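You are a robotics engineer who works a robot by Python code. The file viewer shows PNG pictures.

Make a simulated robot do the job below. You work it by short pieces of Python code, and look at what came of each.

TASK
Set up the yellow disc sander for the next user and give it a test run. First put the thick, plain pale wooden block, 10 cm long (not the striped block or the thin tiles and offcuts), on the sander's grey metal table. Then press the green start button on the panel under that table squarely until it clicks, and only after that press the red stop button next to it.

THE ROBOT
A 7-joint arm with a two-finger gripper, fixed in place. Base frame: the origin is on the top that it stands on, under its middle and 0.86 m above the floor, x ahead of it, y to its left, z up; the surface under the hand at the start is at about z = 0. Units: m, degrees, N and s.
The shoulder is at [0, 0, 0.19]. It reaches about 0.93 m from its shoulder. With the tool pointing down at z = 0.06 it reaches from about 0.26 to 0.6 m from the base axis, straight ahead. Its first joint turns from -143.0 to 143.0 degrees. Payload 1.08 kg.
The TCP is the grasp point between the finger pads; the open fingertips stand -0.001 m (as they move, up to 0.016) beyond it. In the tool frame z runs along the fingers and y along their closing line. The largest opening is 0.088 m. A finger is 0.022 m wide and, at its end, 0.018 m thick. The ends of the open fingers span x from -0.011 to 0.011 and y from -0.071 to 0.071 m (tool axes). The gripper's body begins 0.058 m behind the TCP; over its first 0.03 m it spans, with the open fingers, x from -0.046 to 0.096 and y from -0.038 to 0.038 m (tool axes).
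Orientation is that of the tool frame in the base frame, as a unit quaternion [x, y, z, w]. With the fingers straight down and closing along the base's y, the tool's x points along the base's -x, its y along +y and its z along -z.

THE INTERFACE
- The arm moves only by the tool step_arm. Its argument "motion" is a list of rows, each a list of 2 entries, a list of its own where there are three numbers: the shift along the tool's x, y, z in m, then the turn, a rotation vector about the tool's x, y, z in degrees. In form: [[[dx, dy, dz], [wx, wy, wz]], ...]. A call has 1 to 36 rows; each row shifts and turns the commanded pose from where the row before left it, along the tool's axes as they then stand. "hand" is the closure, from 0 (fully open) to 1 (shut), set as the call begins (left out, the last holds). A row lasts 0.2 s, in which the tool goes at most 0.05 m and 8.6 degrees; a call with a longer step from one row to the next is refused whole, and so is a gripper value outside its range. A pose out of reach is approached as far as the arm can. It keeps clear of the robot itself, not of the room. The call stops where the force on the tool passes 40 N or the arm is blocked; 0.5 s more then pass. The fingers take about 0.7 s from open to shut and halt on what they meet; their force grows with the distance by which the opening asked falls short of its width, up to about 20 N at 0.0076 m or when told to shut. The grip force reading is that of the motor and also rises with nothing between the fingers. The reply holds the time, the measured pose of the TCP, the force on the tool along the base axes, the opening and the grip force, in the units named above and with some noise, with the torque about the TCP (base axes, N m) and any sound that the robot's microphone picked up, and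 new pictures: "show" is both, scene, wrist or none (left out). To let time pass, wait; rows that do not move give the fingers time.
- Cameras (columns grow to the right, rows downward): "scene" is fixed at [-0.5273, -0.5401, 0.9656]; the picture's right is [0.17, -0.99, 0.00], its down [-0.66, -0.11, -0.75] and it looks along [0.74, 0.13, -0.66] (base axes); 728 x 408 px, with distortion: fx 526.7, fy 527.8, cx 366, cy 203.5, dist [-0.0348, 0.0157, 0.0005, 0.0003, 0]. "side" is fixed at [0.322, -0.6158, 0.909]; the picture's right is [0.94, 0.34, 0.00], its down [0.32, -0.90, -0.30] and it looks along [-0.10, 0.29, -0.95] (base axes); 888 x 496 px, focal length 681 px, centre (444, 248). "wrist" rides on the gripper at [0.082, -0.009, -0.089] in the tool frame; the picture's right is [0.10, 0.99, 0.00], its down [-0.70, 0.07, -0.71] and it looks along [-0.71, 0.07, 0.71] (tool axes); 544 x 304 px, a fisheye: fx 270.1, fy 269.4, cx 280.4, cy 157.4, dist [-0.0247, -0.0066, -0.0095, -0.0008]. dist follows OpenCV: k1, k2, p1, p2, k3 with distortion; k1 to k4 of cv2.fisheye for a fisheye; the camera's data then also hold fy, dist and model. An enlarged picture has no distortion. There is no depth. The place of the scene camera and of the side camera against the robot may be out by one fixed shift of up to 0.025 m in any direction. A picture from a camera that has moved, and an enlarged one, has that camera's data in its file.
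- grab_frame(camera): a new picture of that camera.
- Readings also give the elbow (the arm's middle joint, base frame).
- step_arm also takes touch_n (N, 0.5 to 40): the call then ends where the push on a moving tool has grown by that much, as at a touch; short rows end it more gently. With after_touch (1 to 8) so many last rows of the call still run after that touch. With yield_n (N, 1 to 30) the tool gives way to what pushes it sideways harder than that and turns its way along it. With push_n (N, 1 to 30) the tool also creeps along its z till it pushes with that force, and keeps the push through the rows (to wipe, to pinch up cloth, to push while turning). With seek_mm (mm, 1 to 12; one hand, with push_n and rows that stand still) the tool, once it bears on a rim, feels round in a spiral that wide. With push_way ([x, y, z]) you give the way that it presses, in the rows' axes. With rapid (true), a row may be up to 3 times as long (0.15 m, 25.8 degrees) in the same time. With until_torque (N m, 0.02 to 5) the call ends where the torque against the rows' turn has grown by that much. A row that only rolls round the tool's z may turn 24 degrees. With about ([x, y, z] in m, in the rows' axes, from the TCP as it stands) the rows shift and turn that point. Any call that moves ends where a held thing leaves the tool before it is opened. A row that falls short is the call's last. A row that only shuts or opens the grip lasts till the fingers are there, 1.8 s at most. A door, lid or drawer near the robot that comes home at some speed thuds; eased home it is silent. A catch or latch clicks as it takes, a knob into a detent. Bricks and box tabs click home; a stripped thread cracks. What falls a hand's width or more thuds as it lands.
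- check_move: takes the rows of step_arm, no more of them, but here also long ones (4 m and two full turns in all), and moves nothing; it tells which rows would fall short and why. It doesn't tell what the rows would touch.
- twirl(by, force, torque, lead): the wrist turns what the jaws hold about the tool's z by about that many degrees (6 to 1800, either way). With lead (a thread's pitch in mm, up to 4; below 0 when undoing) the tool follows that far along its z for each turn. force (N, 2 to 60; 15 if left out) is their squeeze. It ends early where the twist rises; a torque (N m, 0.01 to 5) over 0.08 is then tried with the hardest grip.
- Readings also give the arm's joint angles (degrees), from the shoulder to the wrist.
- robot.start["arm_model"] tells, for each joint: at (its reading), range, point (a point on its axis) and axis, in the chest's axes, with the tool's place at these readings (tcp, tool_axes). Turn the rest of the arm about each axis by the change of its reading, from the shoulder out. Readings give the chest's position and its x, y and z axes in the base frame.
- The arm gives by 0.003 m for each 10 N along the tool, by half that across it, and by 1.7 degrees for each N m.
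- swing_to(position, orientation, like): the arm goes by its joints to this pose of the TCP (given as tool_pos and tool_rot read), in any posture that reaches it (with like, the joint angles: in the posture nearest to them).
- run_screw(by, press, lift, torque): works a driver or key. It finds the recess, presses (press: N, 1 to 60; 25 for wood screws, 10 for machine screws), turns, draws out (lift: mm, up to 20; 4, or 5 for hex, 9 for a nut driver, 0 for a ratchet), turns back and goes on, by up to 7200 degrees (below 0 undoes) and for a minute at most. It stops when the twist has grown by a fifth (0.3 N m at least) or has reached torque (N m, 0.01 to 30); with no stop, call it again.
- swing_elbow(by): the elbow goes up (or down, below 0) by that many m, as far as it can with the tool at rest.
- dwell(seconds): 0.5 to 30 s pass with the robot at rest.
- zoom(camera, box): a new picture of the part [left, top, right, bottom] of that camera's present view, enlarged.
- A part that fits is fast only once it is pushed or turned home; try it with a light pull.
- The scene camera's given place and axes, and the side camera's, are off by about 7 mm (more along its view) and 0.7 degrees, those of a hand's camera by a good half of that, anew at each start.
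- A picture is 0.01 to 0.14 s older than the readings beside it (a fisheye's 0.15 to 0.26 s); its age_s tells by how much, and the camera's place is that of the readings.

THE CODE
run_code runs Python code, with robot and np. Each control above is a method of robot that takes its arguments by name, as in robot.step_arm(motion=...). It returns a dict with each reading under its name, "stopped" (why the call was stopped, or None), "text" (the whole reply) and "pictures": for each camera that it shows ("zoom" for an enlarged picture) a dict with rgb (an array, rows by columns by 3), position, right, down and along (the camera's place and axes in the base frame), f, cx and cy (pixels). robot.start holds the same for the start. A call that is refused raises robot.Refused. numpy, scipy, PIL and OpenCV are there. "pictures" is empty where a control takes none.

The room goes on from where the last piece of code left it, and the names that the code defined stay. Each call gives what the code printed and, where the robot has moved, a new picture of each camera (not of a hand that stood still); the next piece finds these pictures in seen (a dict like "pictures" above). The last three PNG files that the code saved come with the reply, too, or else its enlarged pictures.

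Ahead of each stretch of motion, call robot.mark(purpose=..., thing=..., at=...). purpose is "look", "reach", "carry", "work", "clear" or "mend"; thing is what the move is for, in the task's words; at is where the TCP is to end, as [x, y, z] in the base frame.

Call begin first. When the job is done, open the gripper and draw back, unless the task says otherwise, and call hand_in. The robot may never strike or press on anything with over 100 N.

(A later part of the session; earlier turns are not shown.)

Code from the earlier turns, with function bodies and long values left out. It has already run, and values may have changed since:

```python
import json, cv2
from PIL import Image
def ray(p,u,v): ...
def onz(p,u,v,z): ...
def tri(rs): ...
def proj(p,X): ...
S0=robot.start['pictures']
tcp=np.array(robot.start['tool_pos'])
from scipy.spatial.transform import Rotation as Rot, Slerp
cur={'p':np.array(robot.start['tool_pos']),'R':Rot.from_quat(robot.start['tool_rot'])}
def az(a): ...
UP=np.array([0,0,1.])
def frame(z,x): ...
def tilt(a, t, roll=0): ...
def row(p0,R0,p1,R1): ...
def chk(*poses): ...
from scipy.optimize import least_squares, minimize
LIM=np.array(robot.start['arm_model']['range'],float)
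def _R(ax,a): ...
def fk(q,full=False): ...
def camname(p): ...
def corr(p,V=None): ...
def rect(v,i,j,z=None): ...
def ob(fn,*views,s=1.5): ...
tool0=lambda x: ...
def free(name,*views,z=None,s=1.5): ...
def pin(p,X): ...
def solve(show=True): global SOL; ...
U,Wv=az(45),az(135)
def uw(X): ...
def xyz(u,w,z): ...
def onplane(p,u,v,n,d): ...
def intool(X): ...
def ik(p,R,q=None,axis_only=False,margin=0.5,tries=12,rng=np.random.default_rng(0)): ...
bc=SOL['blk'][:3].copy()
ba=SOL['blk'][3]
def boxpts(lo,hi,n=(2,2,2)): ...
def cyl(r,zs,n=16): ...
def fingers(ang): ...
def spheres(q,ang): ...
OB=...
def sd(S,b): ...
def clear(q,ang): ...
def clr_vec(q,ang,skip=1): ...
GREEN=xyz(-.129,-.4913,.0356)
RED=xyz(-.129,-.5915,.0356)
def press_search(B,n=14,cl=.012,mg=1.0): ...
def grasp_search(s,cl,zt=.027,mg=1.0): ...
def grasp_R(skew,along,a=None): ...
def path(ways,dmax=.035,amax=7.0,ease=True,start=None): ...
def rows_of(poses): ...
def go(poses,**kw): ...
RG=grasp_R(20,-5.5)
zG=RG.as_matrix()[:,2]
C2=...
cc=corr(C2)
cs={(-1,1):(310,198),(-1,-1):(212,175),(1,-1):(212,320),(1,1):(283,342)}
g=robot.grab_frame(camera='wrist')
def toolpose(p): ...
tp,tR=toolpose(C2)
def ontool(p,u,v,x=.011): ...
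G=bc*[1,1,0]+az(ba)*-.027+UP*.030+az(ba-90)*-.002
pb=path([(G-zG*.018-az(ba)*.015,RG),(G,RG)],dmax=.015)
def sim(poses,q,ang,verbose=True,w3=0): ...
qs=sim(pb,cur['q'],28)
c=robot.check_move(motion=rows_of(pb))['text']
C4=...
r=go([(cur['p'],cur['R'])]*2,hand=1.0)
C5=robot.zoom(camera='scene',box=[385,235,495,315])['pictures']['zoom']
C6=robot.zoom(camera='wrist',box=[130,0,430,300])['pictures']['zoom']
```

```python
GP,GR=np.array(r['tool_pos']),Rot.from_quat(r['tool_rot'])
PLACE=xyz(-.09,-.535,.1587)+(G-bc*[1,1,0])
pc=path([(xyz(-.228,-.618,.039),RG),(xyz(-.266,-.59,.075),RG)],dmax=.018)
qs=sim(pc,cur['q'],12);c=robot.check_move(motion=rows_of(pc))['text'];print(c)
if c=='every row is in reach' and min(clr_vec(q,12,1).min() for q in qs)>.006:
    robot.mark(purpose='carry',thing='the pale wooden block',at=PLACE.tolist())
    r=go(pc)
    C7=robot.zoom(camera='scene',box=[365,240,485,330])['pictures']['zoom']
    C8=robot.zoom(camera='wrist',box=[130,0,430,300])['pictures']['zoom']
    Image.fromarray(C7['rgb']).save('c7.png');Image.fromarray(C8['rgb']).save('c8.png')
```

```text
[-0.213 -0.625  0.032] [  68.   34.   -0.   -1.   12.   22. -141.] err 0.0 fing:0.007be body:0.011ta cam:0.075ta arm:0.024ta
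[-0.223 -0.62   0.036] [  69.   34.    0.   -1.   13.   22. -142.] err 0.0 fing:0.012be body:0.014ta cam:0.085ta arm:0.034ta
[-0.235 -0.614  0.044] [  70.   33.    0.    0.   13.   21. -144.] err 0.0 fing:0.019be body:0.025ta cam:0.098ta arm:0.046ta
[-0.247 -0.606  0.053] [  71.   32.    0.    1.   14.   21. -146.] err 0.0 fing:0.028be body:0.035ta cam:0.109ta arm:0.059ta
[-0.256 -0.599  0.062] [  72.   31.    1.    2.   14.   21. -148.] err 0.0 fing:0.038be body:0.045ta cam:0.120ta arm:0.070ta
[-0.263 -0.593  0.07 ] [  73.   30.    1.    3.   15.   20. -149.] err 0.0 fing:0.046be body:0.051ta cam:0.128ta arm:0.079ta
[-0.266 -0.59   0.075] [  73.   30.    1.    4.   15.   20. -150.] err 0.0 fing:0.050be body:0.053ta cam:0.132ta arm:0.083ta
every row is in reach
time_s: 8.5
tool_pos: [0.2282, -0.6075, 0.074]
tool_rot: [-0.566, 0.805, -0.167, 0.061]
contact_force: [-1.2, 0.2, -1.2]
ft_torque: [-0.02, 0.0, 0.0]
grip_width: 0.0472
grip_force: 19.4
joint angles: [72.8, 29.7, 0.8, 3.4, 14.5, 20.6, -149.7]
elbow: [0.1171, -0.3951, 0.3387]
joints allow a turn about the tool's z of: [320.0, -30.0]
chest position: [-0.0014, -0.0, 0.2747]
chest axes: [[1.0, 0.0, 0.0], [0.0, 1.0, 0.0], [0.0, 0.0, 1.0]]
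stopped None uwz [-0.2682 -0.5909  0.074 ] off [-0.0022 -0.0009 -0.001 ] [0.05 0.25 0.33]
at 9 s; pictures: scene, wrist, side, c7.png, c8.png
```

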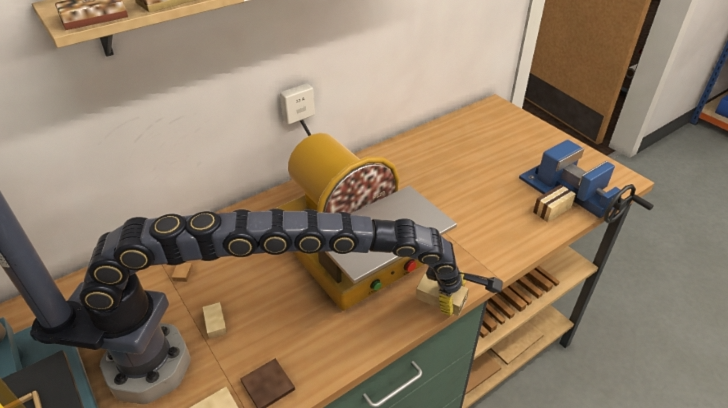

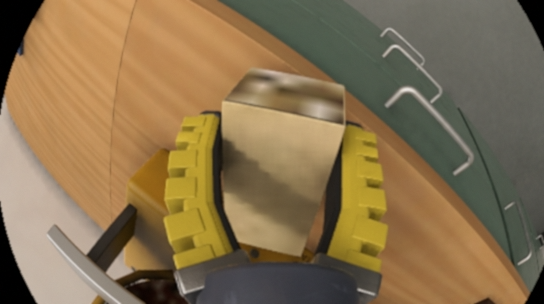

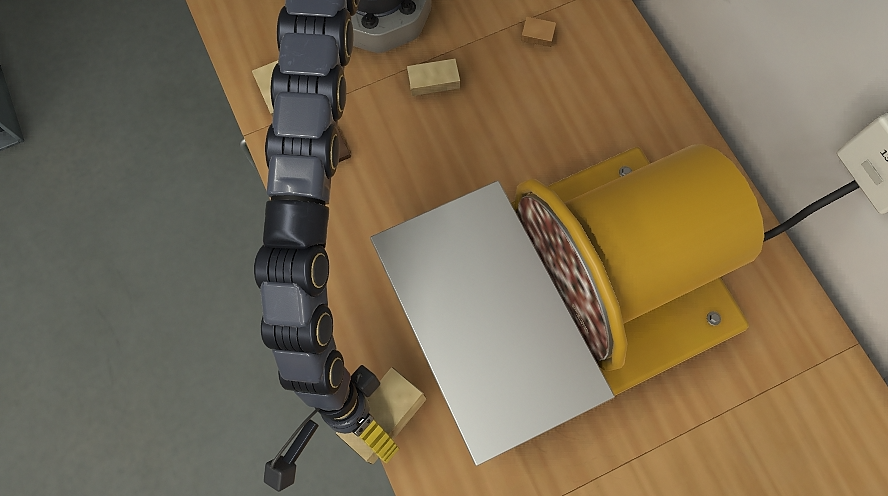

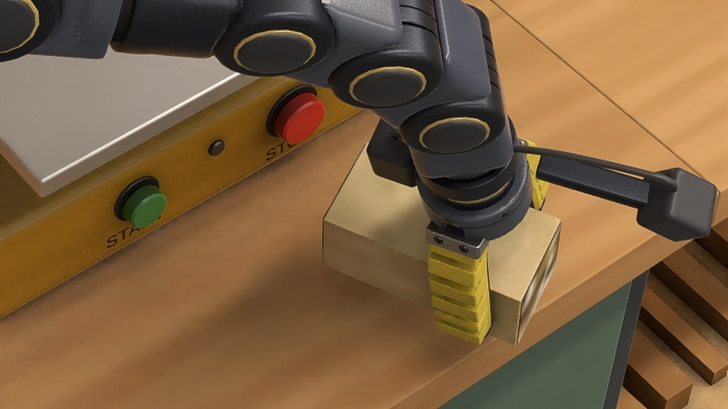

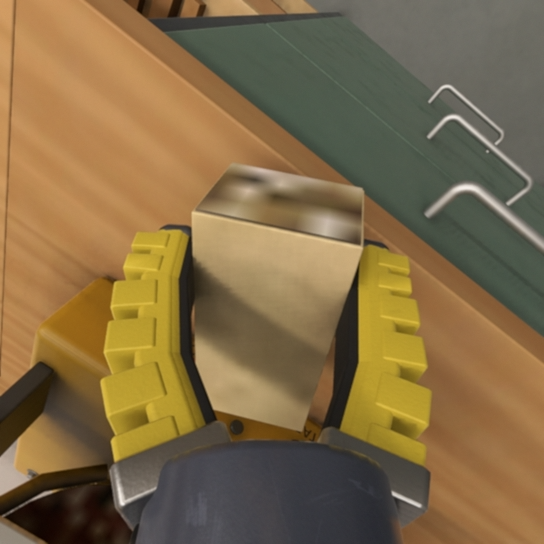

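```python
BD=np.array([.0999,.0486,.0393])
def fit_block(obs,c0,a0=None):
    R0=Rot.from_euler('z',ba if a0 is None else a0,degrees=True)
    ob_=[(corr(p),np.array(k)*BD/2,np.array(uv)) for p,k,uv in obs]
    def f(x):
        R=Rot.from_rotvec(x[3:])*R0
        return np.concatenate([pin(p,x[:3]+R.apply(k))-uv for p,k,uv in ob_])
    o=least_squares(f,np.r_[c0,0,0,0]);R=Rot.from_rotvec(o.x[3:])*R0
    print('centre',o.x[:3],uw(o.x[:3]),'ypr',R.as_euler('ZYX',degrees=True).round(1),'res',o.fun.round(1))
    return o.x[:3],R
fit_block([(C4,(-1,1,1),(346,254)),(C4,(-1,-1,1),(179,210)),(C4,(-1,-1,-1),(237,166)),(C4,(-1,1,-1),(365,196)),(C4,(1,1,1),(295,442))],bc)
fit_block([(C6,(-1,1,1),(359,255)),(C6,(-1,-1,1),(189,211)),(C6,(-1,-1,-1),(243,165)),(C6,(-1,1,-1),(372,195)),(C6,(1,1,1),(301,440))],bc)
o8=[(C8,(-1,1,1),(362,246)),(C8,(-1,-1,1),(193,211)),(C8,(-1,-1,-1),(233,163)),(C8,(-1,1,-1),(364,187)),(C8,(1,1,1),(303,430))]
fit_block(o8,cur['p'])
bp,bR=fit_block(o8+[(C7,(1,1,1),(323,219)),(C7,(1,1,-1),(324,264)),(C7,(-1,1,1),(521,301)),(C7,(-1,1,-1),(517,345)),(C7,(-1,-1,1),(562,220))],cur['p'])
CORN=boxpts(-BD/2,BD/2);print(uw(bp+bR.apply(CORN)))
```

```text
centre [ 0.3073 -0.5657  0.0194] [-0.1827 -0.6173  0.0194] ypr [71.   0.4  0.2] res [-0.9  0.1  1.5  0.3 -1.4 -0.5  0.9 -0.3 -0.2  0.5]
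centre [ 0.3046 -0.5668  0.0206] [-0.1854 -0.6162  0.0206] ypr [70.7  0.9 -1. ] res [-1.  -0.1  1.4  0.3 -1.6 -0.4  1.3 -0.1 -0.2  0.4]
centre [ 0.2388 -0.5834  0.0613] [-0.2437 -0.5814  0.0613] ypr [70.4  0.8 -7.2] res [-0.1 -0.2  0.1  0.2 -0.2 -0.5  0.1  0.5  0.2  0. ]
centre [ 0.2396 -0.5823  0.06  ] [-0.2424 -0.5811  0.06  ] ypr [70.3  0.3 -7.4] res [-1.2  0.1  2.4  1.   0.6  1.7 -1.3  2.6 -0.6 -0.7  2.8  1.   1.6  0.4
  2.2  0.1  0.9 -0.1  0.1  0.6]
[[-0.2762 -0.6266  0.0439]
 [-0.2782 -0.6219  0.0829]
 [-0.2968 -0.583   0.0376]
 [-0.2988 -0.5784  0.0766]
 [-0.1859 -0.5839  0.0434]
 [-0.1879 -0.5793  0.0824]
 [-0.2065 -0.5404  0.0372]
 [-0.2085 -0.5357  0.0761]]
at 9 s; pictures: none, as the robot has not moved
```

```python
tp,tR=toolpose(C8);bp_=(bp+[0.2388,-0.5834,0.0613])/2
rel_p,rel_R=tR.inv().apply(bp_-tp),tR.inv()*bR
bRt=Rot.from_euler('z',45,degrees=True)
RP=bRt*rel_R.inv();PLACE=xyz(-.095,-.535,.1587+BD[2]/2)-RP.apply(rel_p)
sl=Slerp([0,1],Rot.concatenate([cur['R'],RP]));pu=uw(PLACE);print(pu)
pd=path([(xyz(-.272,-.565,.15),sl(.2)),(xyz(-.25,-.55,.212),sl(.5)),(xyz(-.16,-.538,.228),sl(.92)),(PLACE+UP*.009,RP)],dmax=.026)
qs=sim(pd,cur['q'],12)
BP=boxpts(-BD/2,BD/2,(11,6,5))
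bcl=[sd(np.c_[p+R.apply(rel_p+rel_R.apply(BP)),np.zeros(len(BP))],OB['table']).min() for p,R in pd];print(np.round(bcl,3))
c=robot.check_move(motion=rows_of(pd))['text'];print(c)
if c=='every row is in reach' and min(clr_vec(q,12,1).min() for q in qs)>.01 and min(bcl[:-2])>.014:
    robot.mark(purpose='carry',thing='the pale wooden block',at=PLACE.tolist())
    r=go(pd)
    C9=robot.zoom(camera='scene',box=[320,180,460,280])['pictures']['zoom']
    C10=robot.zoom(camera='wrist',box=[130,0,430,300])['pictures']['zoom']
    Image.fromarray(C9['rgb']).save('c9.png');Image.fromarray(C10['rgb']).save('c10.png')
```

```text
[-0.1217 -0.5354  0.1925]
[-0.268 -0.586  0.084] [  73.   29.    1.    4.   15.   20. -150.] err 0.0 fing:0.060be body:0.055ta cam:0.136ta arm:0.088ta
[-0.27  -0.58   0.102] [  73.   27.    1.    6.   14.   20. -149.] err 0.0 fing:0.078be body:0.060ta cam:0.143ta arm:0.098ta
[-0.272 -0.572  0.127] [  73.   26.    1.    7.   13.   20. -147.] err 0.0 fing:0.077ta body:0.071ta cam:0.155ta arm:0.112ta
[-0.272 -0.565  0.151] [  73.   24.    2.    8.   12.   20. -145.] err 0.0 fing:0.078ta body:0.087ta cam:0.168ta arm:0.128ta
[-0.268 -0.559  0.176] [  72.   23.    1.    9.   10.   21. -141.] err 0.0 fing:0.079ta body:0.100ta cam:0.180ta arm:0.144ta
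[-0.26  -0.554  0.199] [  72.   21.    1.    9.    8.   21. -136.] err 0.0 fing:0.081ta body:0.112ta cam:0.191ta arm:0.158ta
[-0.242 -0.548  0.216] [  72.   20.   -0.   11.    7.   21. -129.] err 0.0 fing:0.077ta body:0.117ta cam:0.194ta arm:0.165ta
[-0.218 -0.544  0.222] [  71.   19.   -2.   12.    6.   20. -122.] err 0.0 fing:0.059ta body:0.116ta cam:0.187ta arm:0.164ta
[-0.193 -0.541  0.226] [  70.   18.   -3.   13.    6.   20. -116.] err 0.0 fing:0.048ta body:0.115ta cam:0.177ta arm:0.162gu
[-0.167 -0.539  0.228] [  69.   17.   -5.   14.    7.   20. -110.] err 0.0 fing:0.047ta body:0.112gu cam:0.167ta arm:0.138gu
[-0.143 -0.537  0.222] [  67.   17.   -6.   15.    7.   19. -106.] err 0.0 fing:0.041ta body:0.087gu cam:0.152ta arm:0.112gu
[-0.129 -0.536  0.209] [  66.   17.   -7.   15.    8.   18. -103.] err 0.0 fing:0.029ta body:0.071gu cam:0.136ta arm:0.094gu
[-0.122 -0.535  0.202] [  66.   17.   -8.   16.    8.   18. -102.] err 0.0 fing:0.021ta body:0.064gu cam:0.127ta arm:0.085gu
[0.058 0.043 0.027 0.024 0.019 0.014 0.022 0.029 0.033 0.035 0.029 0.016
 0.009]
every row is in reach
at 9 s; pictures: scene, wrist, side
```

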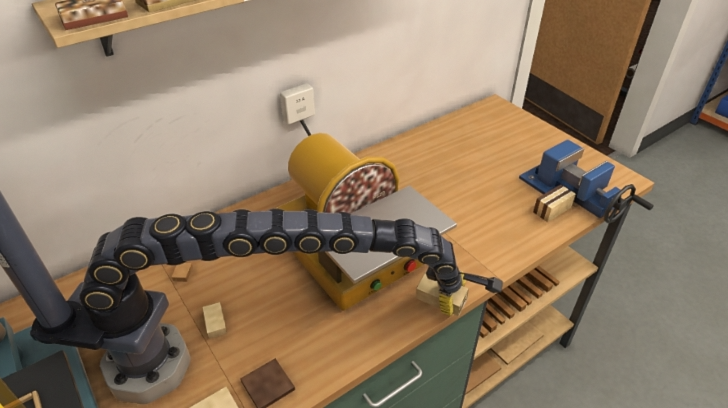

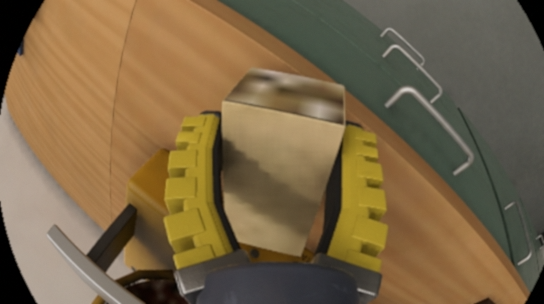

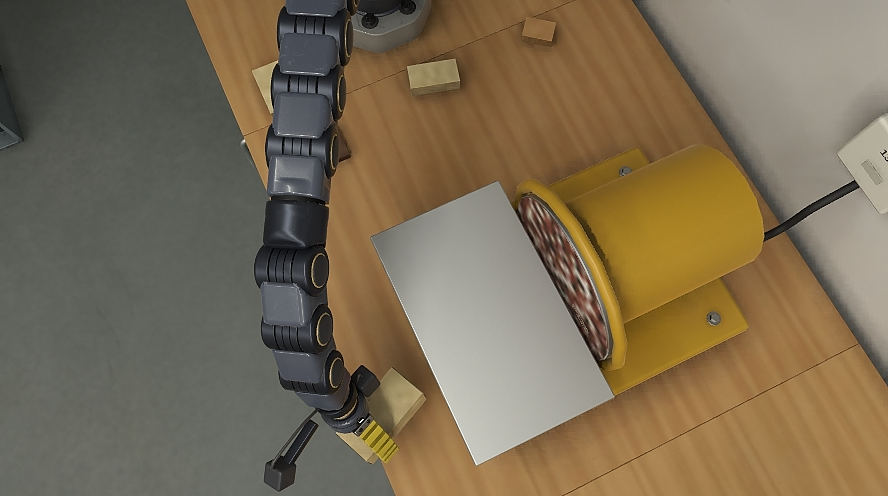

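```python
pd=path([(xyz(-.273,-.565,.155),sl(.2)),(xyz(-.256,-.55,.217),sl(.5)),(xyz(-.16,-.538,.23),sl(.92)),(PLACE+UP*.009,RP)],dmax=.026)
qs=sim(pd,cur['q'],12,False)
bcl=[sd(np.c_[p+R.apply(rel_p+rel_R.apply(BP)),np.zeros(len(BP))],OB['table']).min() for p,R in pd];print(np.round(bcl,3))
c=robot.check_move(motion=rows_of(pd))['text'];print(c)
if c=='every row is in reach' and min(clr_vec(q,12,1).min() for q in qs)>.01 and min(bcl[:-2])>.014:
    robot.mark(purpose='carry',thing='the pale wooden block',at=PLACE.tolist())
    r=go(pd)
    C9=robot.zoom(camera='scene',box=[320,180,460,280])['pictures']['zoom']
    C10=robot.zoom(camera='wrist',box=[130,0,430,300])['pictures']['zoom']
    Image.fromarray(C9['rgb']).save('c9.png');Image.fromarray(C10['rgb']).save('c10.png')
```

```text
[0.059 0.045 0.029 0.025 0.023 0.018 0.026 0.03  0.033 0.036 0.037 0.029
 0.016 0.009]
every row is in reach
time_s: 11.7
tool_pos: [0.2923, -0.4656, 0.2016]
tool_rot: [-0.382, 0.917, -0.118, 0.003]
contact_force: [-0.4, -0.9, -1.6]
ft_torque: [-0.02, 0.02, 0.03]
grip_width: 0.0472
grip_force: 19.7
joint angles: [63.4, 16.8, -5.3, 16.0, 5.1, 17.4, -102.2]
elbow: [0.1901, -0.2821, 0.5038]
joints allow a turn about the tool's z of: [270.0, -70.0]
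chest position: [-0.0014, -0.0, 0.2747]
chest axes: [[1.0, 0.0, 0.0], [0.0, 1.0, 0.0], [0.0, 0.0, 1.0]]
stopped None uwz [-0.1225 -0.5359  0.2016] off [-0.0009 -0.0005  0.0001] [-0.13 -0.21  0.32]
at 12 s; pictures: scene, wrist, side, c9.png, c10.png
```

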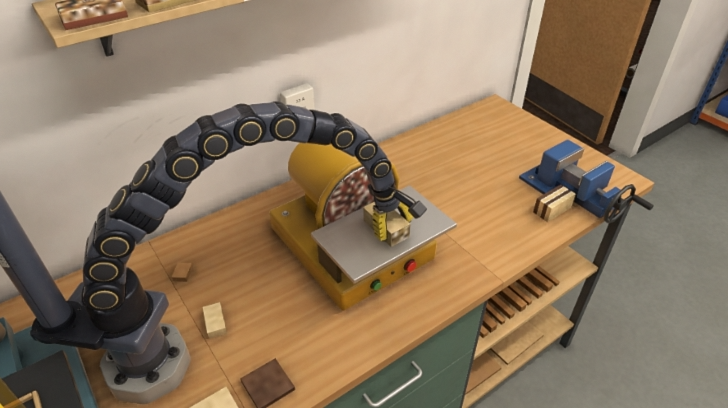

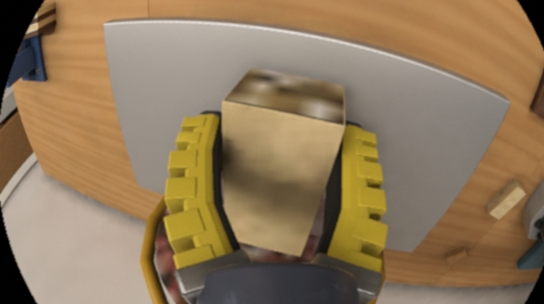

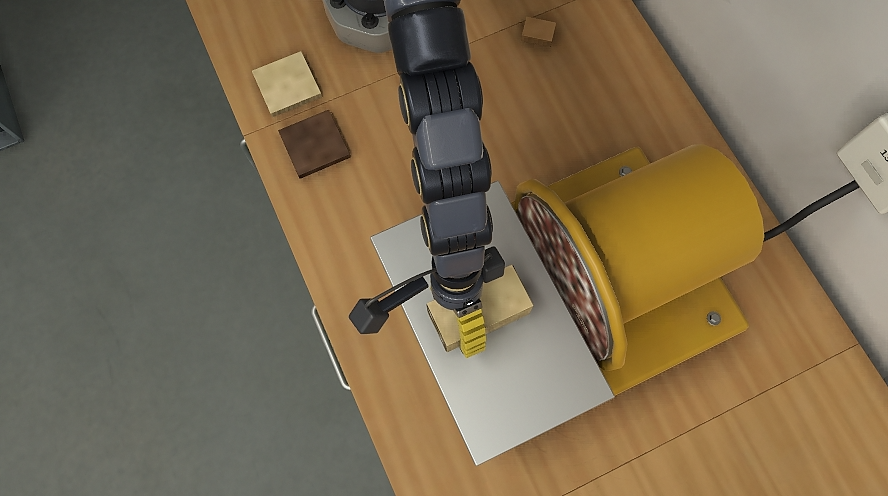

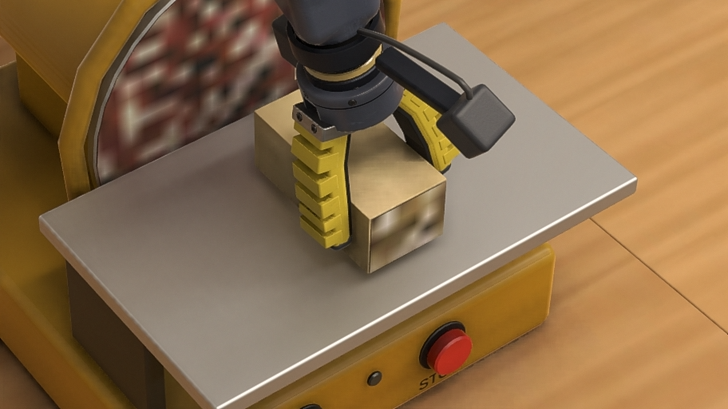

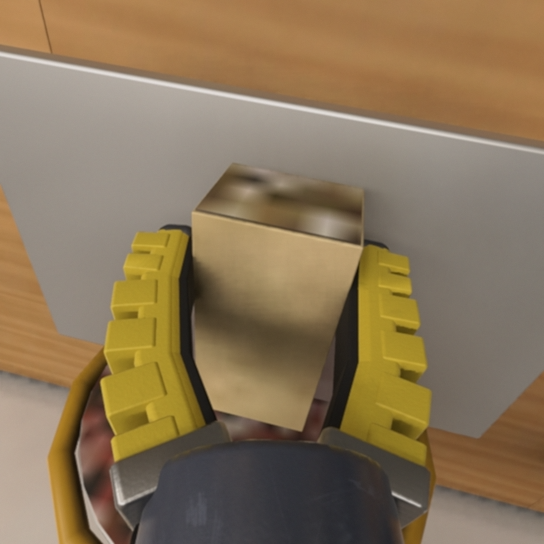

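```python
p0=cur['p'].copy()
r=go([(p0-UP*d,RP) for d in (.004,.007,.009,.0105,.012,.0135)],touch_n=3.0)
C11=robot.zoom(camera='scene',box=[345,190,435,255])['pictures']['zoom']
Image.fromarray(C11['rgb']).save('c11.png')
```

```text
time_s: 13.0
tool_pos: [0.293, -0.4652, 0.1946]
tool_rot: [-0.382, 0.917, -0.117, 0.004]
contact_force: [-0.3, 0.2, -0.4]
ft_torque: [-0.02, 0.07, 0.0]
grip_width: 0.0472
grip_force: 19.8
joint angles: [63.3, 17.0, -5.3, 16.1, 5.0, 17.0, -102.2]
elbow: [0.1888, -0.2842, 0.4985]
joints allow a turn about the tool's z of: [270.0, -70.0]
chest position: [-0.0014, -0.0, 0.2747]
chest axes: [[1.0, 0.0, 0.0], [0.0, 1.0, 0.0], [0.0, 0.0, 1.0]]
stopped in row 4: the force on the tool changed by as much as was asked; the commanded pose now lies on the row's line, as far along as the tool got
stopped stopped in row 4: the force on the tool changed by as much as was asked; the commanded pose now lies on the row's line, as far along as the tool got uwz [-0.1218 -0.5361  0.1946] off [-0.0001 -0.0007  0.0066] [ 0.02 -0.27  0.34]
at 13 s; pictures: scene, wrist, side, c11.png
```

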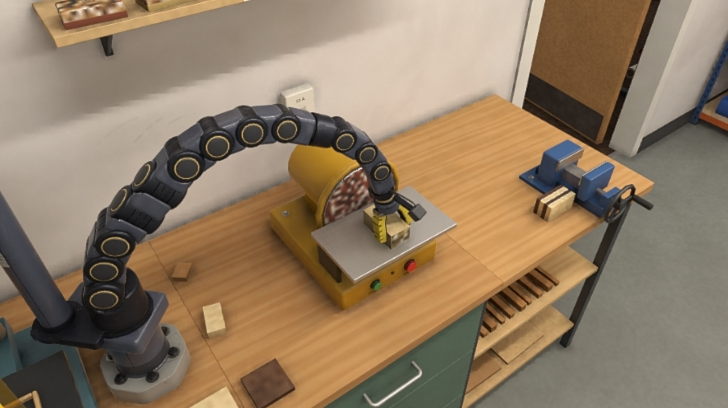

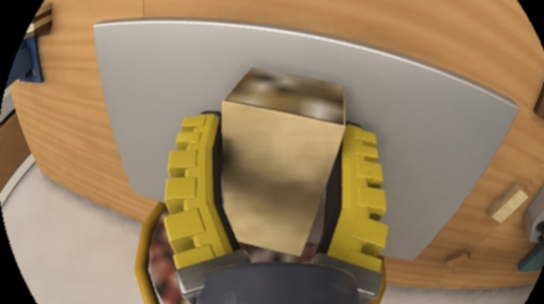

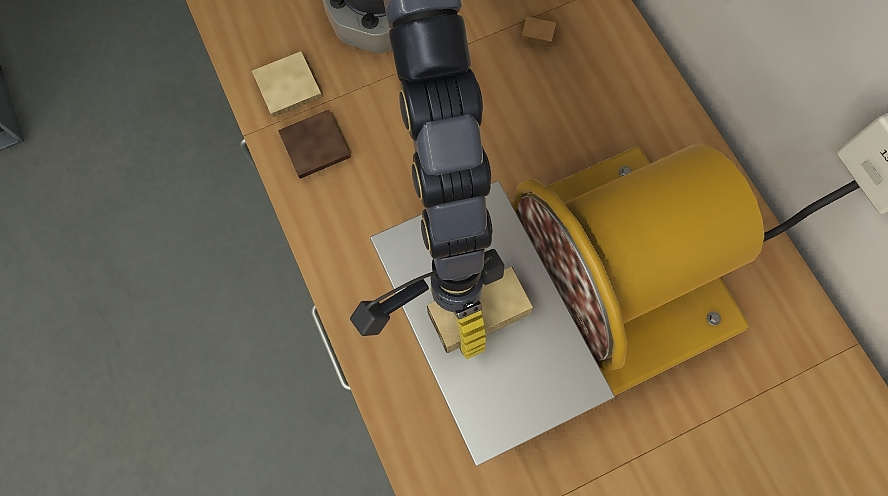

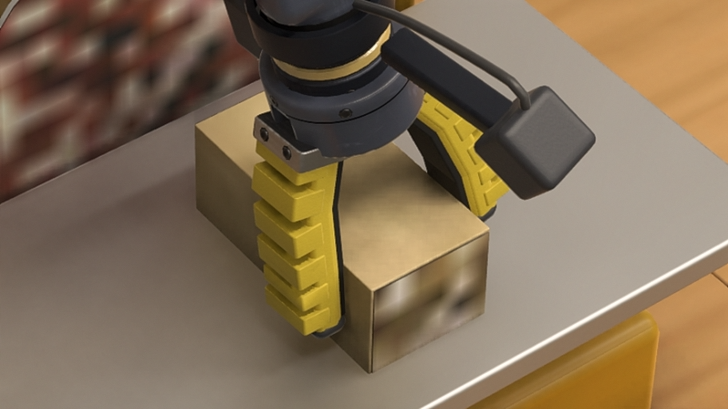

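```python
cur['p']=np.r_[PLACE[:2],0.1946];cur['R']=RP
CAMS=np.array([[.09,-.01,-.1,.023],[.06,-.006,-.112,.013],[.04,-.004,-.118,.012]])
def press_R(yaw,pitch,roll=0):
    z=az(45-yaw)*np.cos(np.radians(pitch))-UP*np.sin(np.radians(pitch))
    return frame(z,U)*Rot.from_rotvec([0,0,np.radians(roll)])
TIP=np.array([.007,0,.013])
for nm,B,cands in (('green',GREEN,[(20,15),(22,12),(22,16),(24,12),(24,16),(27,14),(30,14)]),('red',RED,[(38,16),(40,12),(40,16),(42,14),(42,18),(45,14),(45,18)])):
    for yaw,pitch in cands:
        R=press_R(yaw,pitch);out=[]
        for du in (-.018,.008):
            q,e=ik(B+U*du-R.apply(TIP),R,q=[82,35,3,4,66,32,0],margin=0,tries=1);out.append((q,e))
        print(nm,yaw,pitch,np.degrees(np.arccos(R.as_matrix()[:,2]@U)).round(1),[(q.round(0).tolist(),round(float(e),4)) for q,e in out],' '.join(f'{k}:{v[0]:.3f}{v[1][:2]}' for k,v in clear(q,-11).items()))
```

```text
green 20 15 24.8 [([84.0, 37.0, 3.0, 2.0, 66.0, 35.0, -2.0], 0.0023), ([82.0, 35.0, 3.0, 6.0, 65.0, 33.0, -8.0], 0.0008)] fing:0.002ba body:0.013be cam:0.026ta arm:0.040be
green 22 12 24.9 [([86.0, 37.0, 3.0, 3.0, 68.0, 34.0, -12.0], 0.0029), ([88.0, 36.0, -0.0, 5.0, 67.0, 33.0, -16.0], 0.0)] fing:0.002ba body:0.008be cam:0.043ta arm:0.033be
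green 22 16 27.0 [([84.0, 35.0, 4.0, 5.0, 64.0, 33.0, -7.0], 0.0033), ([83.0, 34.0, 3.0, 7.0, 65.0, 32.0, -11.0], 0.0)] fing:0.002ba body:0.014be cam:0.025ta arm:0.042be
green 24 12 26.7 [([86.0, 37.0, 3.0, 4.0, 69.0, 34.0, -15.0], 0.0), ([105.0, 37.0, -11.0, 4.0, 65.0, 30.0, -13.0], 0.0007)] fing:0.002ba body:0.008be cam:0.046ta arm:0.033be
green 24 16 28.6 [([84.0, 35.0, 4.0, 6.0, 65.0, 33.0, -11.0], 0.0008), ([85.0, 34.0, 2.0, 8.0, 66.0, 31.0, -16.0], 0.0)] fing:0.002ba body:0.014be cam:0.029ta arm:0.042be
green 27 14 30.2 [([99.0, 35.0, -6.0, 6.0, 67.0, 30.0, -16.0], 0.0), ([95.0, 34.0, -5.0, 9.0, 69.0, 29.0, -22.0], 0.0)] fing:0.002ba body:0.011be cam:0.042ta arm:0.038be
green 30 14 32.8 [([80.0, 34.0, 7.0, 8.0, 69.0, 32.0, -26.0], 0.0), ([82.0, 33.0, 4.0, 11.0, 70.0, 30.0, -31.0], 0.0)] fing:0.001ba body:0.011be cam:0.044ba arm:0.038be
red 38 16 40.8 [([79.0, 37.0, 3.0, 2.0, 77.0, 27.0, -10.0], 0.0066), ([77.0, 37.0, 3.0, 3.0, 79.0, 27.0, -12.0], 0.0)] fing:0.001ba body:0.015be cam:0.019ba arm:0.043be
red 40 12 41.5 [([79.0, 37.0, 3.0, 3.0, 82.0, 27.0, -20.0], 0.0074), ([77.0, 37.0, 3.0, 4.0, 83.0, 27.0, -21.0], 0.0003)] fing:0.001ba body:0.010be cam:0.012ba arm:0.034be
red 40 16 42.6 [([79.0, 37.0, 3.0, 3.0, 78.0, 27.0, -12.0], 0.0028), ([84.0, 36.0, -2.0, 5.0, 79.0, 25.0, -16.0], 0.0)] fing:0.001ba body:0.015be cam:0.015ba arm:0.043be
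red 42 14 43.9 [([79.0, 37.0, 3.0, 3.0, 81.0, 27.0, -18.0], 0.0013), ([71.0, 36.0, 7.0, 6.0, 84.0, 27.0, -24.0], 0.0)] fing:0.001ba body:0.012be cam:0.008ba arm:0.039be
red 42 18 45.0 [([71.0, 36.0, 8.0, 4.0, 80.0, 27.0, -13.0], 0.0), ([84.0, 34.0, -2.0, 7.0, 80.0, 24.0, -19.0], 0.0)] fing:0.001ba body:0.018be cam:0.013ba arm:0.048be
red 45 14 46.7 [([79.0, 36.0, 2.0, 6.0, 84.0, 26.0, -24.0], 0.0), ([76.0, 34.0, 3.0, 8.0, 87.0, 25.0, -31.0], 0.0)] fing:0.001ba body:0.013be cam:0.001ba arm:0.039be
red 45 18 47.7 [([74.0, 35.0, 6.0, 6.0, 81.0, 26.0, -20.0], 0.0), ([91.0, 34.0, -7.0, 8.0, 84.0, 22.0, -24.0], 0.0)] fing:0.001ba body:0.018be cam:0.006ba arm:0.048be
at 13 s; pictures: none, as the robot has not moved
```

```python
RGN=press_R(24,15.5);RRD=press_R(43,17,8)
PG=GREEN-RGN.apply(TIP);PR=RED-RRD.apply(TIP)
print(uw(PG),uw(PR),np.degrees((RP.inv()*RGN).magnitude()))
sl=Slerp([0,1],Rot.concatenate([RP,RGN]))
OUT=(xyz(-.185,-.533,.212),RP)
p1=[(cur['p'],RP)]+path([OUT],dmax=.025)
p2=path([(xyz(-.222,-.505,.165),sl(.25)),(xyz(-.205,-.475,.08),sl(.65)),(PG-U*.018,RGN)],start=OUT,amax=7.8)
p3=[(PG+U*d,RGN) for d in (-.005,.008,-.016)]
p4=path([(PR-U*.016,RRD)],start=p3[-1],dmax=.03)+[(PR+U*.008,RRD)]
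qs=sim(p1,cur['q'],28);print();qs=sim(p2+p3+p4,qs[-1],-8)
print(len(p1),len(p2),len(p3),len(p4))
print(robot.check_move(motion=rows_of((p1[-1:]+p2+p3+p4)[:36]))['text'])
```

```text
[-0.1438 -0.4913  0.0356] [-0.143  -0.587   0.0365] 160.1729506161258
[-0.122 -0.535  0.195] [  63.   17.   -5.   16.    5.   17. -102.] err 0.0 fing:0.017ta body:0.063gu cam:0.124ta arm:0.082gu
[-0.131 -0.535  0.197] [  64.   17.   -5.   16.    5.   17. -103.] err 0.0 fing:0.019ta body:0.072gu cam:0.129ta arm:0.092gu
[-0.153 -0.534  0.203] [  65.   17.   -4.   15.    4.   18. -105.] err 0.0 fing:0.025ta body:0.093ta cam:0.142ta arm:0.115gu
[-0.176 -0.533  0.21 ] [  67.   18.   -3.   14.    3.   19. -108.] err 0.0 fing:0.032ta body:0.100ta cam:0.158ta arm:0.139gu
[-0.185 -0.533  0.212] [  67.   18.   -3.   14.    3.   19. -109.] err 0.0 fing:0.035ta body:0.102ta cam:0.165ta arm:0.148gu

[-0.189 -0.531  0.209] [  67.   18.   -2.   13.    3.   20. -107.] err 0.0 fing:0.033ta body:0.100ta cam:0.164ta arm:0.148ta
[-0.197 -0.526  0.202] [  68.   19.   -1.   12.    3.   22. -105.] err 0.0 fing:0.030ta body:0.097ta cam:0.162ta arm:0.144ta
[-0.206 -0.521  0.194] [  68.   21.   -0.   10.    3.   25. -101.] err 0.0 fing:0.029ta body:0.093ta cam:0.159ta arm:0.140ta
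[-0.214 -0.515  0.185] [ 68.  22.   1.   8.   4.  27. -98.] err 0.0 fing:0.030ta body:0.088ta cam:0.157ta arm:0.136ta
[-0.219 -0.51   0.176] [ 68.  24.   3.   6.   5.  30. -94.] err 0.0 fing:0.031ta body:0.084ta cam:0.155ta arm:0.132ta
[-0.222 -0.506  0.167] [ 67.  26.   4.   3.   7.  33. -89.] err 0.0 fing:0.030ta body:0.080ta cam:0.151ta arm:0.128ta
[-0.222 -0.501  0.157] [ 67.  28.   5.   1.  10.  36. -84.] err 0.0 fing:0.028ta body:0.074ta cam:0.147ta arm:0.123ta
[-0.221 -0.497  0.147] [ 68.  30.   5.  -3.  15.  39. -77.] err 0.0 fing:0.026ta body:0.069ta cam:0.142ta arm:0.117ta
[-0.22  -0.492  0.136] [ 77.  31.   0.  -3.  19.  39. -69.] err 0.0025 fing:0.026ta body:0.064ta cam:0.136ta arm:0.112ta
[-0.218 -0.487  0.125] [ 79.  31.   0.  -2.  22.  39. -64.] err 0.0053 fing:0.026ta body:0.058ta cam:0.130ta arm:0.107ta
[-0.215 -0.483  0.114] [ 81.  32.  -0.  -2.  26.  39. -58.] err 0.0075 fing:0.028ta body:0.053ta cam:0.124ta arm:0.103ta
[-0.213 -0.48   0.104] [ 82.  32.  -0.  -2.  30.  39. -52.] err 0.0091 fing:0.031ta body:0.050ta cam:0.117ta arm:0.101ta
[-0.21  -0.477  0.094] [ 84.  33.  -0.  -2.  33.  39. -47.] err 0.0102 fing:0.035ta body:0.050ta cam:0.110ta arm:0.100ta
[-0.207 -0.475  0.085] [ 85.  34.  -0.  -2.  37.  39. -41.] err 0.0109 fing:0.039ta body:0.051ta cam:0.103ta arm:0.101ta
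[-0.204 -0.475  0.078] [ 86.  35.   0.  -3.  41.  39. -34.] err 0.0111 fing:0.045ta body:0.054ta cam:0.097ta arm:0.103ta
[-0.2   -0.475  0.071] [ 87.  36.   1.  -3.  46.  39. -28.] err 0.0104 fing:0.044be body:0.055ta cam:0.090ta arm:0.105ta
[-0.196 -0.476  0.064] [ 86.  37.   2.  -3.  50.  39. -22.] err 0.0087 fing:0.037be body:0.056ta cam:0.084ta arm:0.106ta
[-0.19  -0.478  0.057] [ 85.  37.   3.  -2.  54.  38. -19.] err 0.0069 fing:0.030be body:0.051be cam:0.076ta arm:0.094be
[-0.184 -0.48   0.051] [ 86.  37.   3.  -1.  57.  37. -15.] err 0.0046 fing:0.023be body:0.040be cam:0.069ta arm:0.080be
[-0.177 -0.483  0.046] [ 86.  37.   3.   0.  60.  36. -12.] err 0.0019 fing:0.017be body:0.030be cam:0.061ta arm:0.066be
[-0.17  -0.486  0.041] [ 86.  36.   3.   2.  62.  35. -11.] err 0.0 fing:0.012be body:0.021be cam:0.053ta arm:0.053be
[-0.165 -0.489  0.037] [ 86.  36.   3.   4.  64.  33. -11.] err 0.0 fing:0.009be body:0.016be cam:0.046ta arm:0.045be
[-0.162 -0.491  0.036] [ 86.  35.   2.   5.  66.  33. -11.] err 0.0 fing:0.007be body:0.013be cam:0.042ta arm:0.041be
[-0.149 -0.491  0.036] [ 86.  35.   2.   7.  66.  32. -13.] err 0.0 fing:0.007be body:0.013be cam:0.035ta arm:0.041be
[-0.136 -0.491  0.036] [ 86.  34.   1.   8.  66.  31. -16.] err 0.0 fing:0.001ba body:0.013be cam:0.031ta arm:0.041be
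[-0.16  -0.491  0.036] [ 86.  35.   2.   5.  66.  33. -11.] err 0.0 fing:0.007be body:0.013be cam:0.041ta arm:0.041be
[-0.16  -0.501  0.036] [ 86.  35.   2.   5.  67.  32. -11.] err 0.0 fing:0.007be body:0.014be cam:0.037ta arm:0.042be
[-0.16  -0.527  0.036] [ 85.  35.   1.   5.  71.  30. -10.] err 0.0 fing:0.007be body:0.014be cam:0.031ta arm:0.043be
[-0.159 -0.552  0.036] [ 85.  35.   0.   5.  74.  28. -10.] err 0.0 fing:0.007be body:0.015be cam:0.029ta arm:0.044be
[-0.159 -0.577  0.036] [84. 36. -1.  5. 78. 26. -9.] err 0.0 fing:0.008be body:0.015be cam:0.029ta arm:0.045be
[-0.159 -0.587  0.037] [84. 36. -1.  5. 79. 25. -9.] err 0.0 fing:0.008be body:0.015be cam:0.030ta arm:0.045be
[-0.135 -0.587  0.037] [ 85.  34.  -3.   7.  82.  24. -14.] err 0.0 fing:-0.001ba body:0.015be cam:0.016ba arm:0.045be
5 23 3 6
would fall short: row 10, 11, 12, 13, 14, 15, 16, 17, 18, 19, 20, 21, 22, 23, 24, 25, 26, 27, 28, 29, 30, 31, 32, 33 (row 10: joint 6 at its end (1 is at the shoulder); short by 0.006 m and 4.0 degrees; another posture of the arm reaches the last pose)
at 13 s; pictures: scene, wrist, side
```

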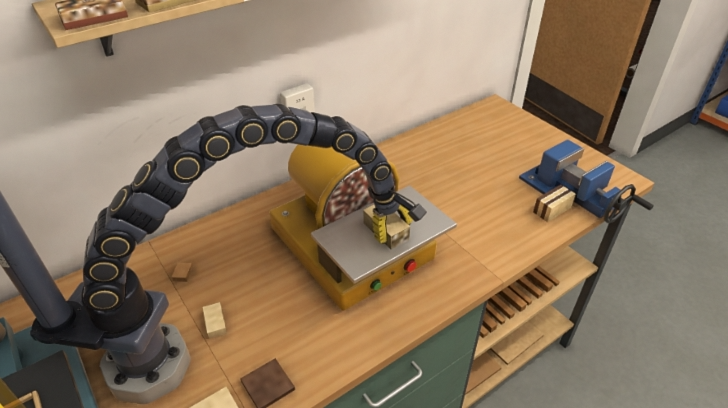

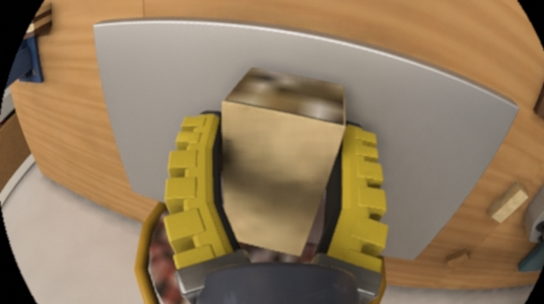

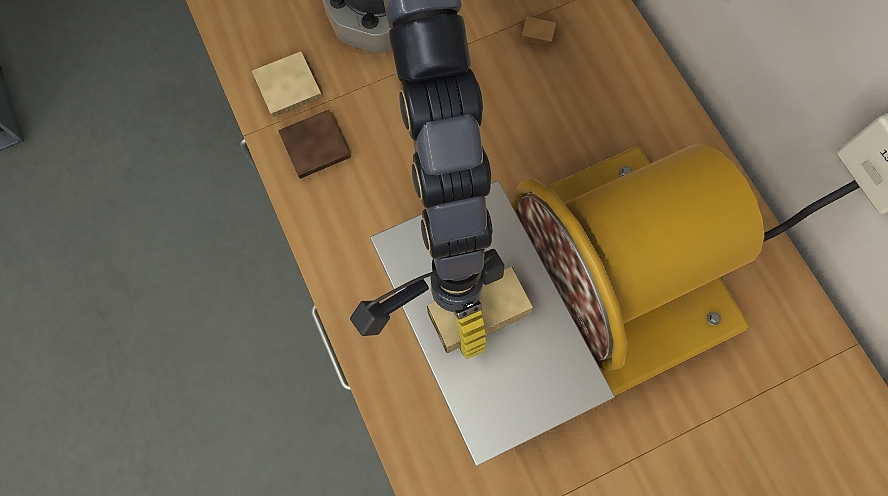

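```python
qa=sim(p1,cur['q'],28,False)[-1];qb=ik(PG-U*.018,RGN,q=[86,35,2,5,66,33,-11],tries=1)[0]
def jR(t): return Rot.from_matrix(fk(qa*(1-t)+qb*t)[1])
for t in (.25,.5,.75): print(uw(fk(qa*(1-t)+qb*t)[0]))
p2=path([(xyz(-.22,-.515,.172),jR(.22)),(xyz(-.21,-.50,.11),jR(.5)),(xyz(-.188,-.493,.062),jR(.76)),(PG-U*.018,RGN)],start=OUT,amax=8.0)
qs=sim(p2,qa,-8)
print([round(clear(q,28)['fing'][0],3) for q in qs[:8]])
print(len(p2),robot.check_move(motion=rows_of((p1[-1:]+p2+p3+p4)[:36]))['text'])
```

```text
[-0.1698 -0.5161  0.1319]
[-0.153  -0.5055  0.0793]
[-0.1479 -0.4998  0.0494]
[-0.189 -0.531  0.209] [  67.   18.   -2.   14.    3.   20. -107.] err 0.0 fing:0.033ta body:0.100ta cam:0.164ta arm:0.148ta
[-0.197 -0.528  0.204] [  68.   19.   -1.   13.    4.   21. -105.] err 0.0 fing:0.031ta body:0.097ta cam:0.163ta arm:0.145ta
[-0.206 -0.525  0.196] [  68.   20.    1.   12.    5.   22. -102.] err 0.0 fing:0.030ta body:0.093ta cam:0.160ta arm:0.141ta
[-0.214 -0.521  0.188] [ 67.  21.   2.  11.   6.  24. -98.] err 0.0 fing:0.030ta body:0.090ta cam:0.158ta arm:0.138ta
[-0.218 -0.518  0.18 ] [ 67.  22.   4.  10.   8.  25. -94.] err 0.0 fing:0.029ta body:0.086ta cam:0.154ta arm:0.135ta
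[-0.22  -0.515  0.171] [ 67.  22.   6.   9.  10.  26. -90.] err 0.0 fing:0.027ta body:0.081ta cam:0.149ta arm:0.130ta
[-0.22  -0.512  0.162] [ 66.  23.   7.   8.  12.  27. -86.] err 0.0 fing:0.025ta body:0.075ta cam:0.143ta arm:0.124ta
[-0.218 -0.509  0.152] [ 65.  24.   8.   7.  15.  28. -81.] err 0.0 fing:0.022ta body:0.069ta cam:0.135ta arm:0.118ta
[-0.217 -0.507  0.141] [ 65.  25.   9.   6.  17.  30. -76.] err 0.0 fing:0.022ta body:0.063ta cam:0.127ta arm:0.113ta
[-0.215 -0.504  0.131] [ 64.  26.  11.   5.  20.  31. -71.] err 0.0 fing:0.022ta body:0.057ta cam:0.118ta arm:0.107ta
[-0.213 -0.502  0.121] [ 64.  27.  11.   5.  24.  32. -66.] err 0.0 fing:0.025ta body:0.052ta cam:0.110ta arm:0.103ta
[-0.21  -0.5    0.111] [ 64.  28.  12.   4.  28.  32. -61.] err 0.0 fing:0.027ta body:0.049ta cam:0.102ta arm:0.100ta
[-0.208 -0.499  0.102] [ 65.  29.  12.   3.  32.  33. -55.] err 0.0 fing:0.030ta body:0.047ta cam:0.094ta arm:0.097ta
[-0.204 -0.497  0.092] [ 66.  30.  12.   3.  36.  34. -50.] err 0.0 fing:0.035ta body:0.047ta cam:0.085ta arm:0.095ta
[-0.2   -0.496  0.083] [ 67.  31.  12.   3.  40.  34. -45.] err 0.0 fing:0.039ta body:0.045ta cam:0.077ta arm:0.094ta
[-0.195 -0.494  0.074] [ 68.  32.  12.   3.  44.  34. -40.] err 0.0 fing:0.042ta body:0.045ta cam:0.070ta arm:0.094ta
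[-0.191 -0.493  0.066] [ 70.  33.  12.   3.  48.  34. -34.] err 0.0 fing:0.038be body:0.046ta cam:0.064ta arm:0.094ta
[-0.186 -0.493  0.059] [ 71.  34.  11.   3.  52.  34. -29.] err 0.0 fing:0.030be body:0.049ta cam:0.058ta arm:0.095ta
[-0.181 -0.492  0.052] [ 73.  34.  11.   3.  56.  35. -24.] err 0.0 fing:0.023be body:0.045be cam:0.054ta arm:0.085be
[-0.175 -0.492  0.046] [ 74.  35.  10.   3.  60.  35. -19.] err 0.0 fing:0.017be body:0.034be cam:0.050ta arm:0.071be
[-0.169 -0.491  0.041] [ 75.  36.   9.   4.  63.  35. -15.] err 0.0 fing:0.012be body:0.023be cam:0.046ta arm:0.057be
[-0.164 -0.491  0.037] [ 76.  36.   9.   4.  66.  34. -12.] err 0.0 fing:0.009be body:0.017be cam:0.044ta arm:0.046be
[-0.162 -0.491  0.036] [ 76.  36.   9.   5.  67.  34. -11.] err 0.0 fing:0.007be body:0.013be cam:0.042ta arm:0.041be
[0.033, 0.031, 0.028, 0.025, 0.022, 0.017, 0.011, 0.007]
23 every row is in reach
at 13 s; pictures: scene, wrist, side
```

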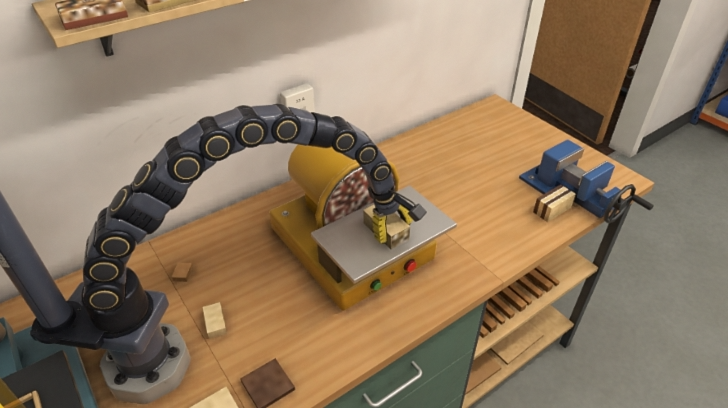

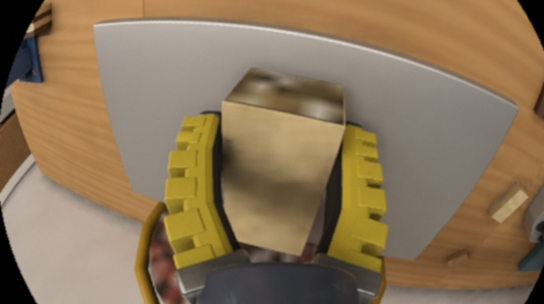

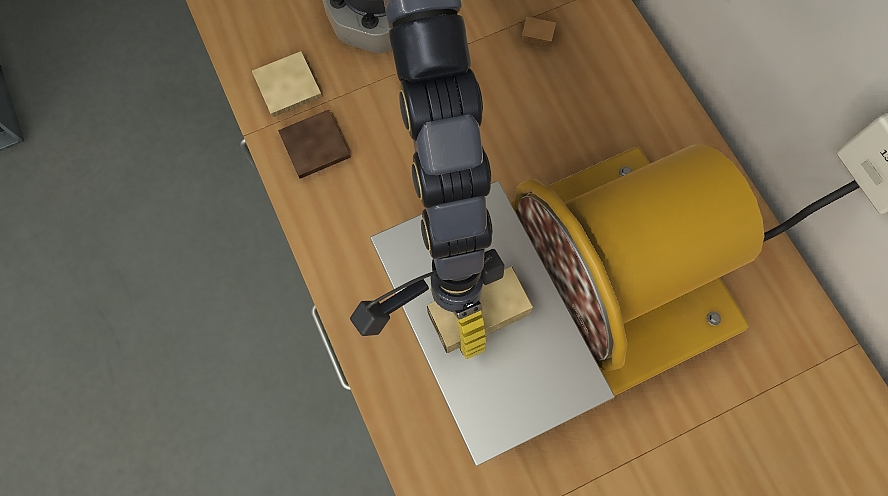

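```python
robot.mark(purpose='clear',thing='the pale wooden block',at=OUT[0].tolist())
r=go(p1,hand=0.15)
C12=robot.zoom(camera='side',box=[380,220,600,400])['pictures']['zoom']
Image.fromarray(C12['rgb']).save('c12.png')
```

```text
time_s: 15.0
tool_pos: [0.244, -0.5082, 0.2104]
tool_rot: [-0.381, 0.917, -0.116, 0.002]
contact_force: [-0.2, 1.0, 0.0]
ft_torque: [-0.03, -0.05, 0.01]
grip_width: 0.0756
grip_force: 1.6
joint angles: [66.6, 17.6, -2.0, 14.2, 2.1, 19.0, -109.2]
elbow: [0.1509, -0.3117, 0.5011]
joints allow a turn about the tool's z of: [280.0, -60.0]
chest position: [-0.0014, -0.0, 0.2747]
chest axes: [[1.0, 0.0, 0.0], [0.0, 1.0, 0.0], [0.0, 0.0, 1.0]]
stopped None uwz [-0.1868 -0.5319  0.2104] off [-0.0018  0.0011 -0.0016] [ 0.04 -0.03  0.2 ]
at 15 s; pictures: scene, wrist, side, c12.png
```

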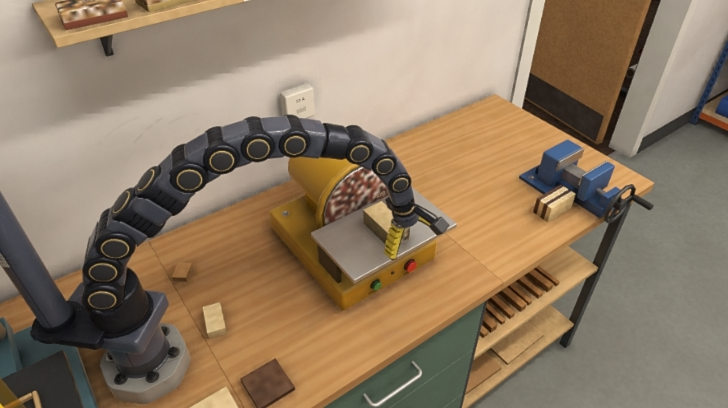

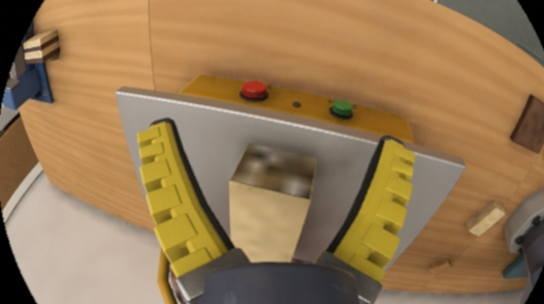

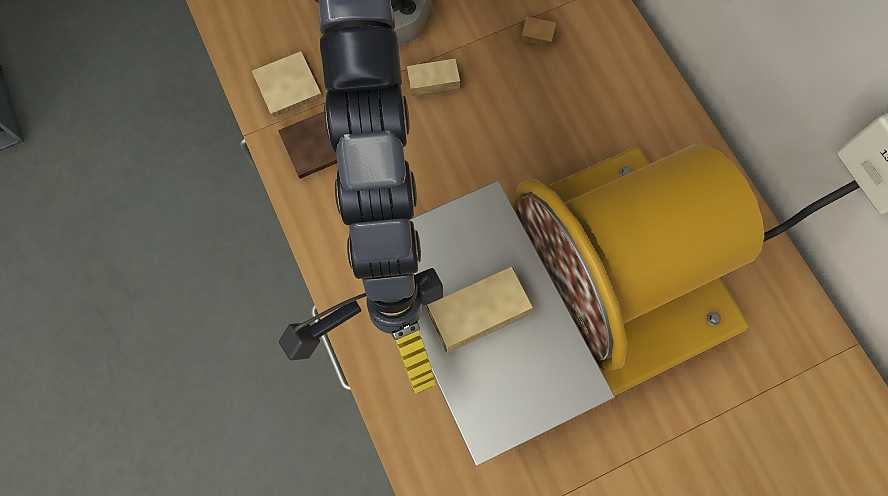

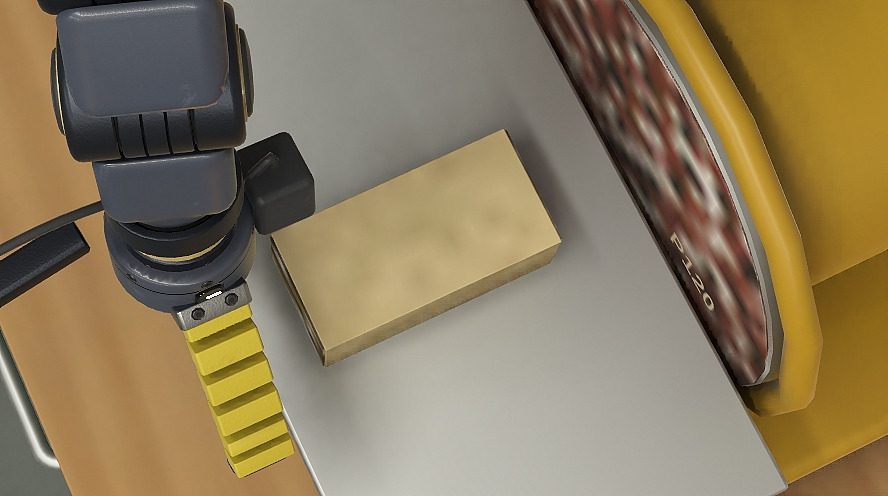

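```python
D1=robot.zoom(camera='wrist',box=[225,50,375,150])['pictures']['zoom']
def overlay(p,P,name,col=(0,255,255)):
    im=np.ascontiguousarray(p['rgb']).copy();c=corr(p)
    for X in P:
        u,v=pin(c,np.array(X));cv2.circle(im,(int(round(u)),int(round(v))),1,col,-1)
    Image.fromarray(im).save(name)
def circ(C,r,n=16): return [C+r*(Wv*np.cos(t)+UP*np.sin(t)) for t in np.linspace(0,2*np.pi,n,endpoint=False)]+[C]
overlay(D1,circ(GREEN,.011)+circ(RED,.014),'d1.png')
print(pin(corr(D1),GREEN),pin(corr(D1),RED),D1['f'])
```

```text
[404.0079 302.0398] [108.2946 242.2186] 888.2
at 15 s; pictures: d1.png
```

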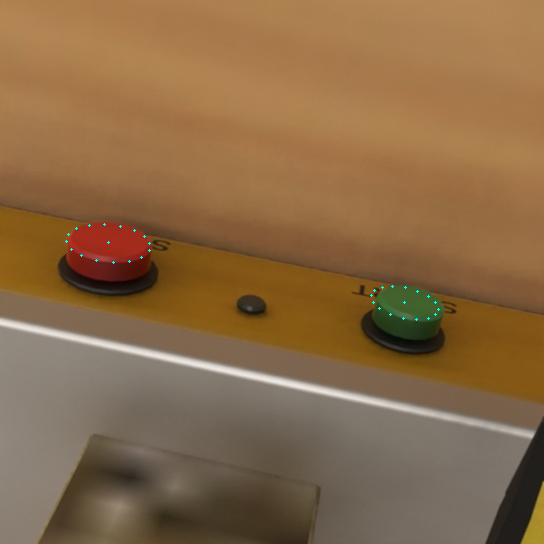

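```python
c=robot.check_move(motion=rows_of(p2+p3))['text'];print(c)
if c=='every row is in reach':
    robot.mark(purpose='reach',thing='the green start button',at=p2[-1][0].tolist())
    r=go(p2,hand=1.0)
    E1=robot.zoom(camera='scene',box=[335,250,445,330])['pictures']['zoom']
    E2=robot.zoom(camera='wrist',box=[170,30,390,250])['pictures']['zoom']
    mp,mR=toolpose(E2)
    TP=[mp+mR.apply(x) for x in ([.011,0,.013],[-.011,0,.013],[0,0,0])]
    overlay(E1,circ(GREEN,.011)+circ(RED,.014)+TP,'e1.png');overlay(E2,circ(GREEN,.011)+circ(RED,.014)+TP,'e2.png')
```

```text
every row is in reach
time_s: 20.0
tool_pos: [0.2327, -0.4613, 0.0344]
tool_rot: [0.61, 0.512, 0.573, 0.195]
contact_force: [-0.4, 0.1, 0.1]
ft_torque: [0.01, 0.01, -0.01]
grip_width: 0.0
grip_force: 11.2
joint angles: [80.7, 35.5, 6.0, 4.9, 66.2, 33.5, -10.9]
elbow: [0.0159, -0.3954, 0.2182]
joints allow a turn about the tool's z of: [180.0, -170.0]
chest position: [-0.0014, -0.0, 0.2747]
chest axes: [[1.0, 0.0, 0.0], [0.0, 1.0, 0.0], [0.0, 0.0, 1.0]]
stopped None uwz [-0.1616 -0.4907  0.0344] off [ 0.0001  0.0006 -0.0012] [0.19 0.11 0.15]
at 20 s; pictures: scene, wrist, side, e1.png, e2.png
```

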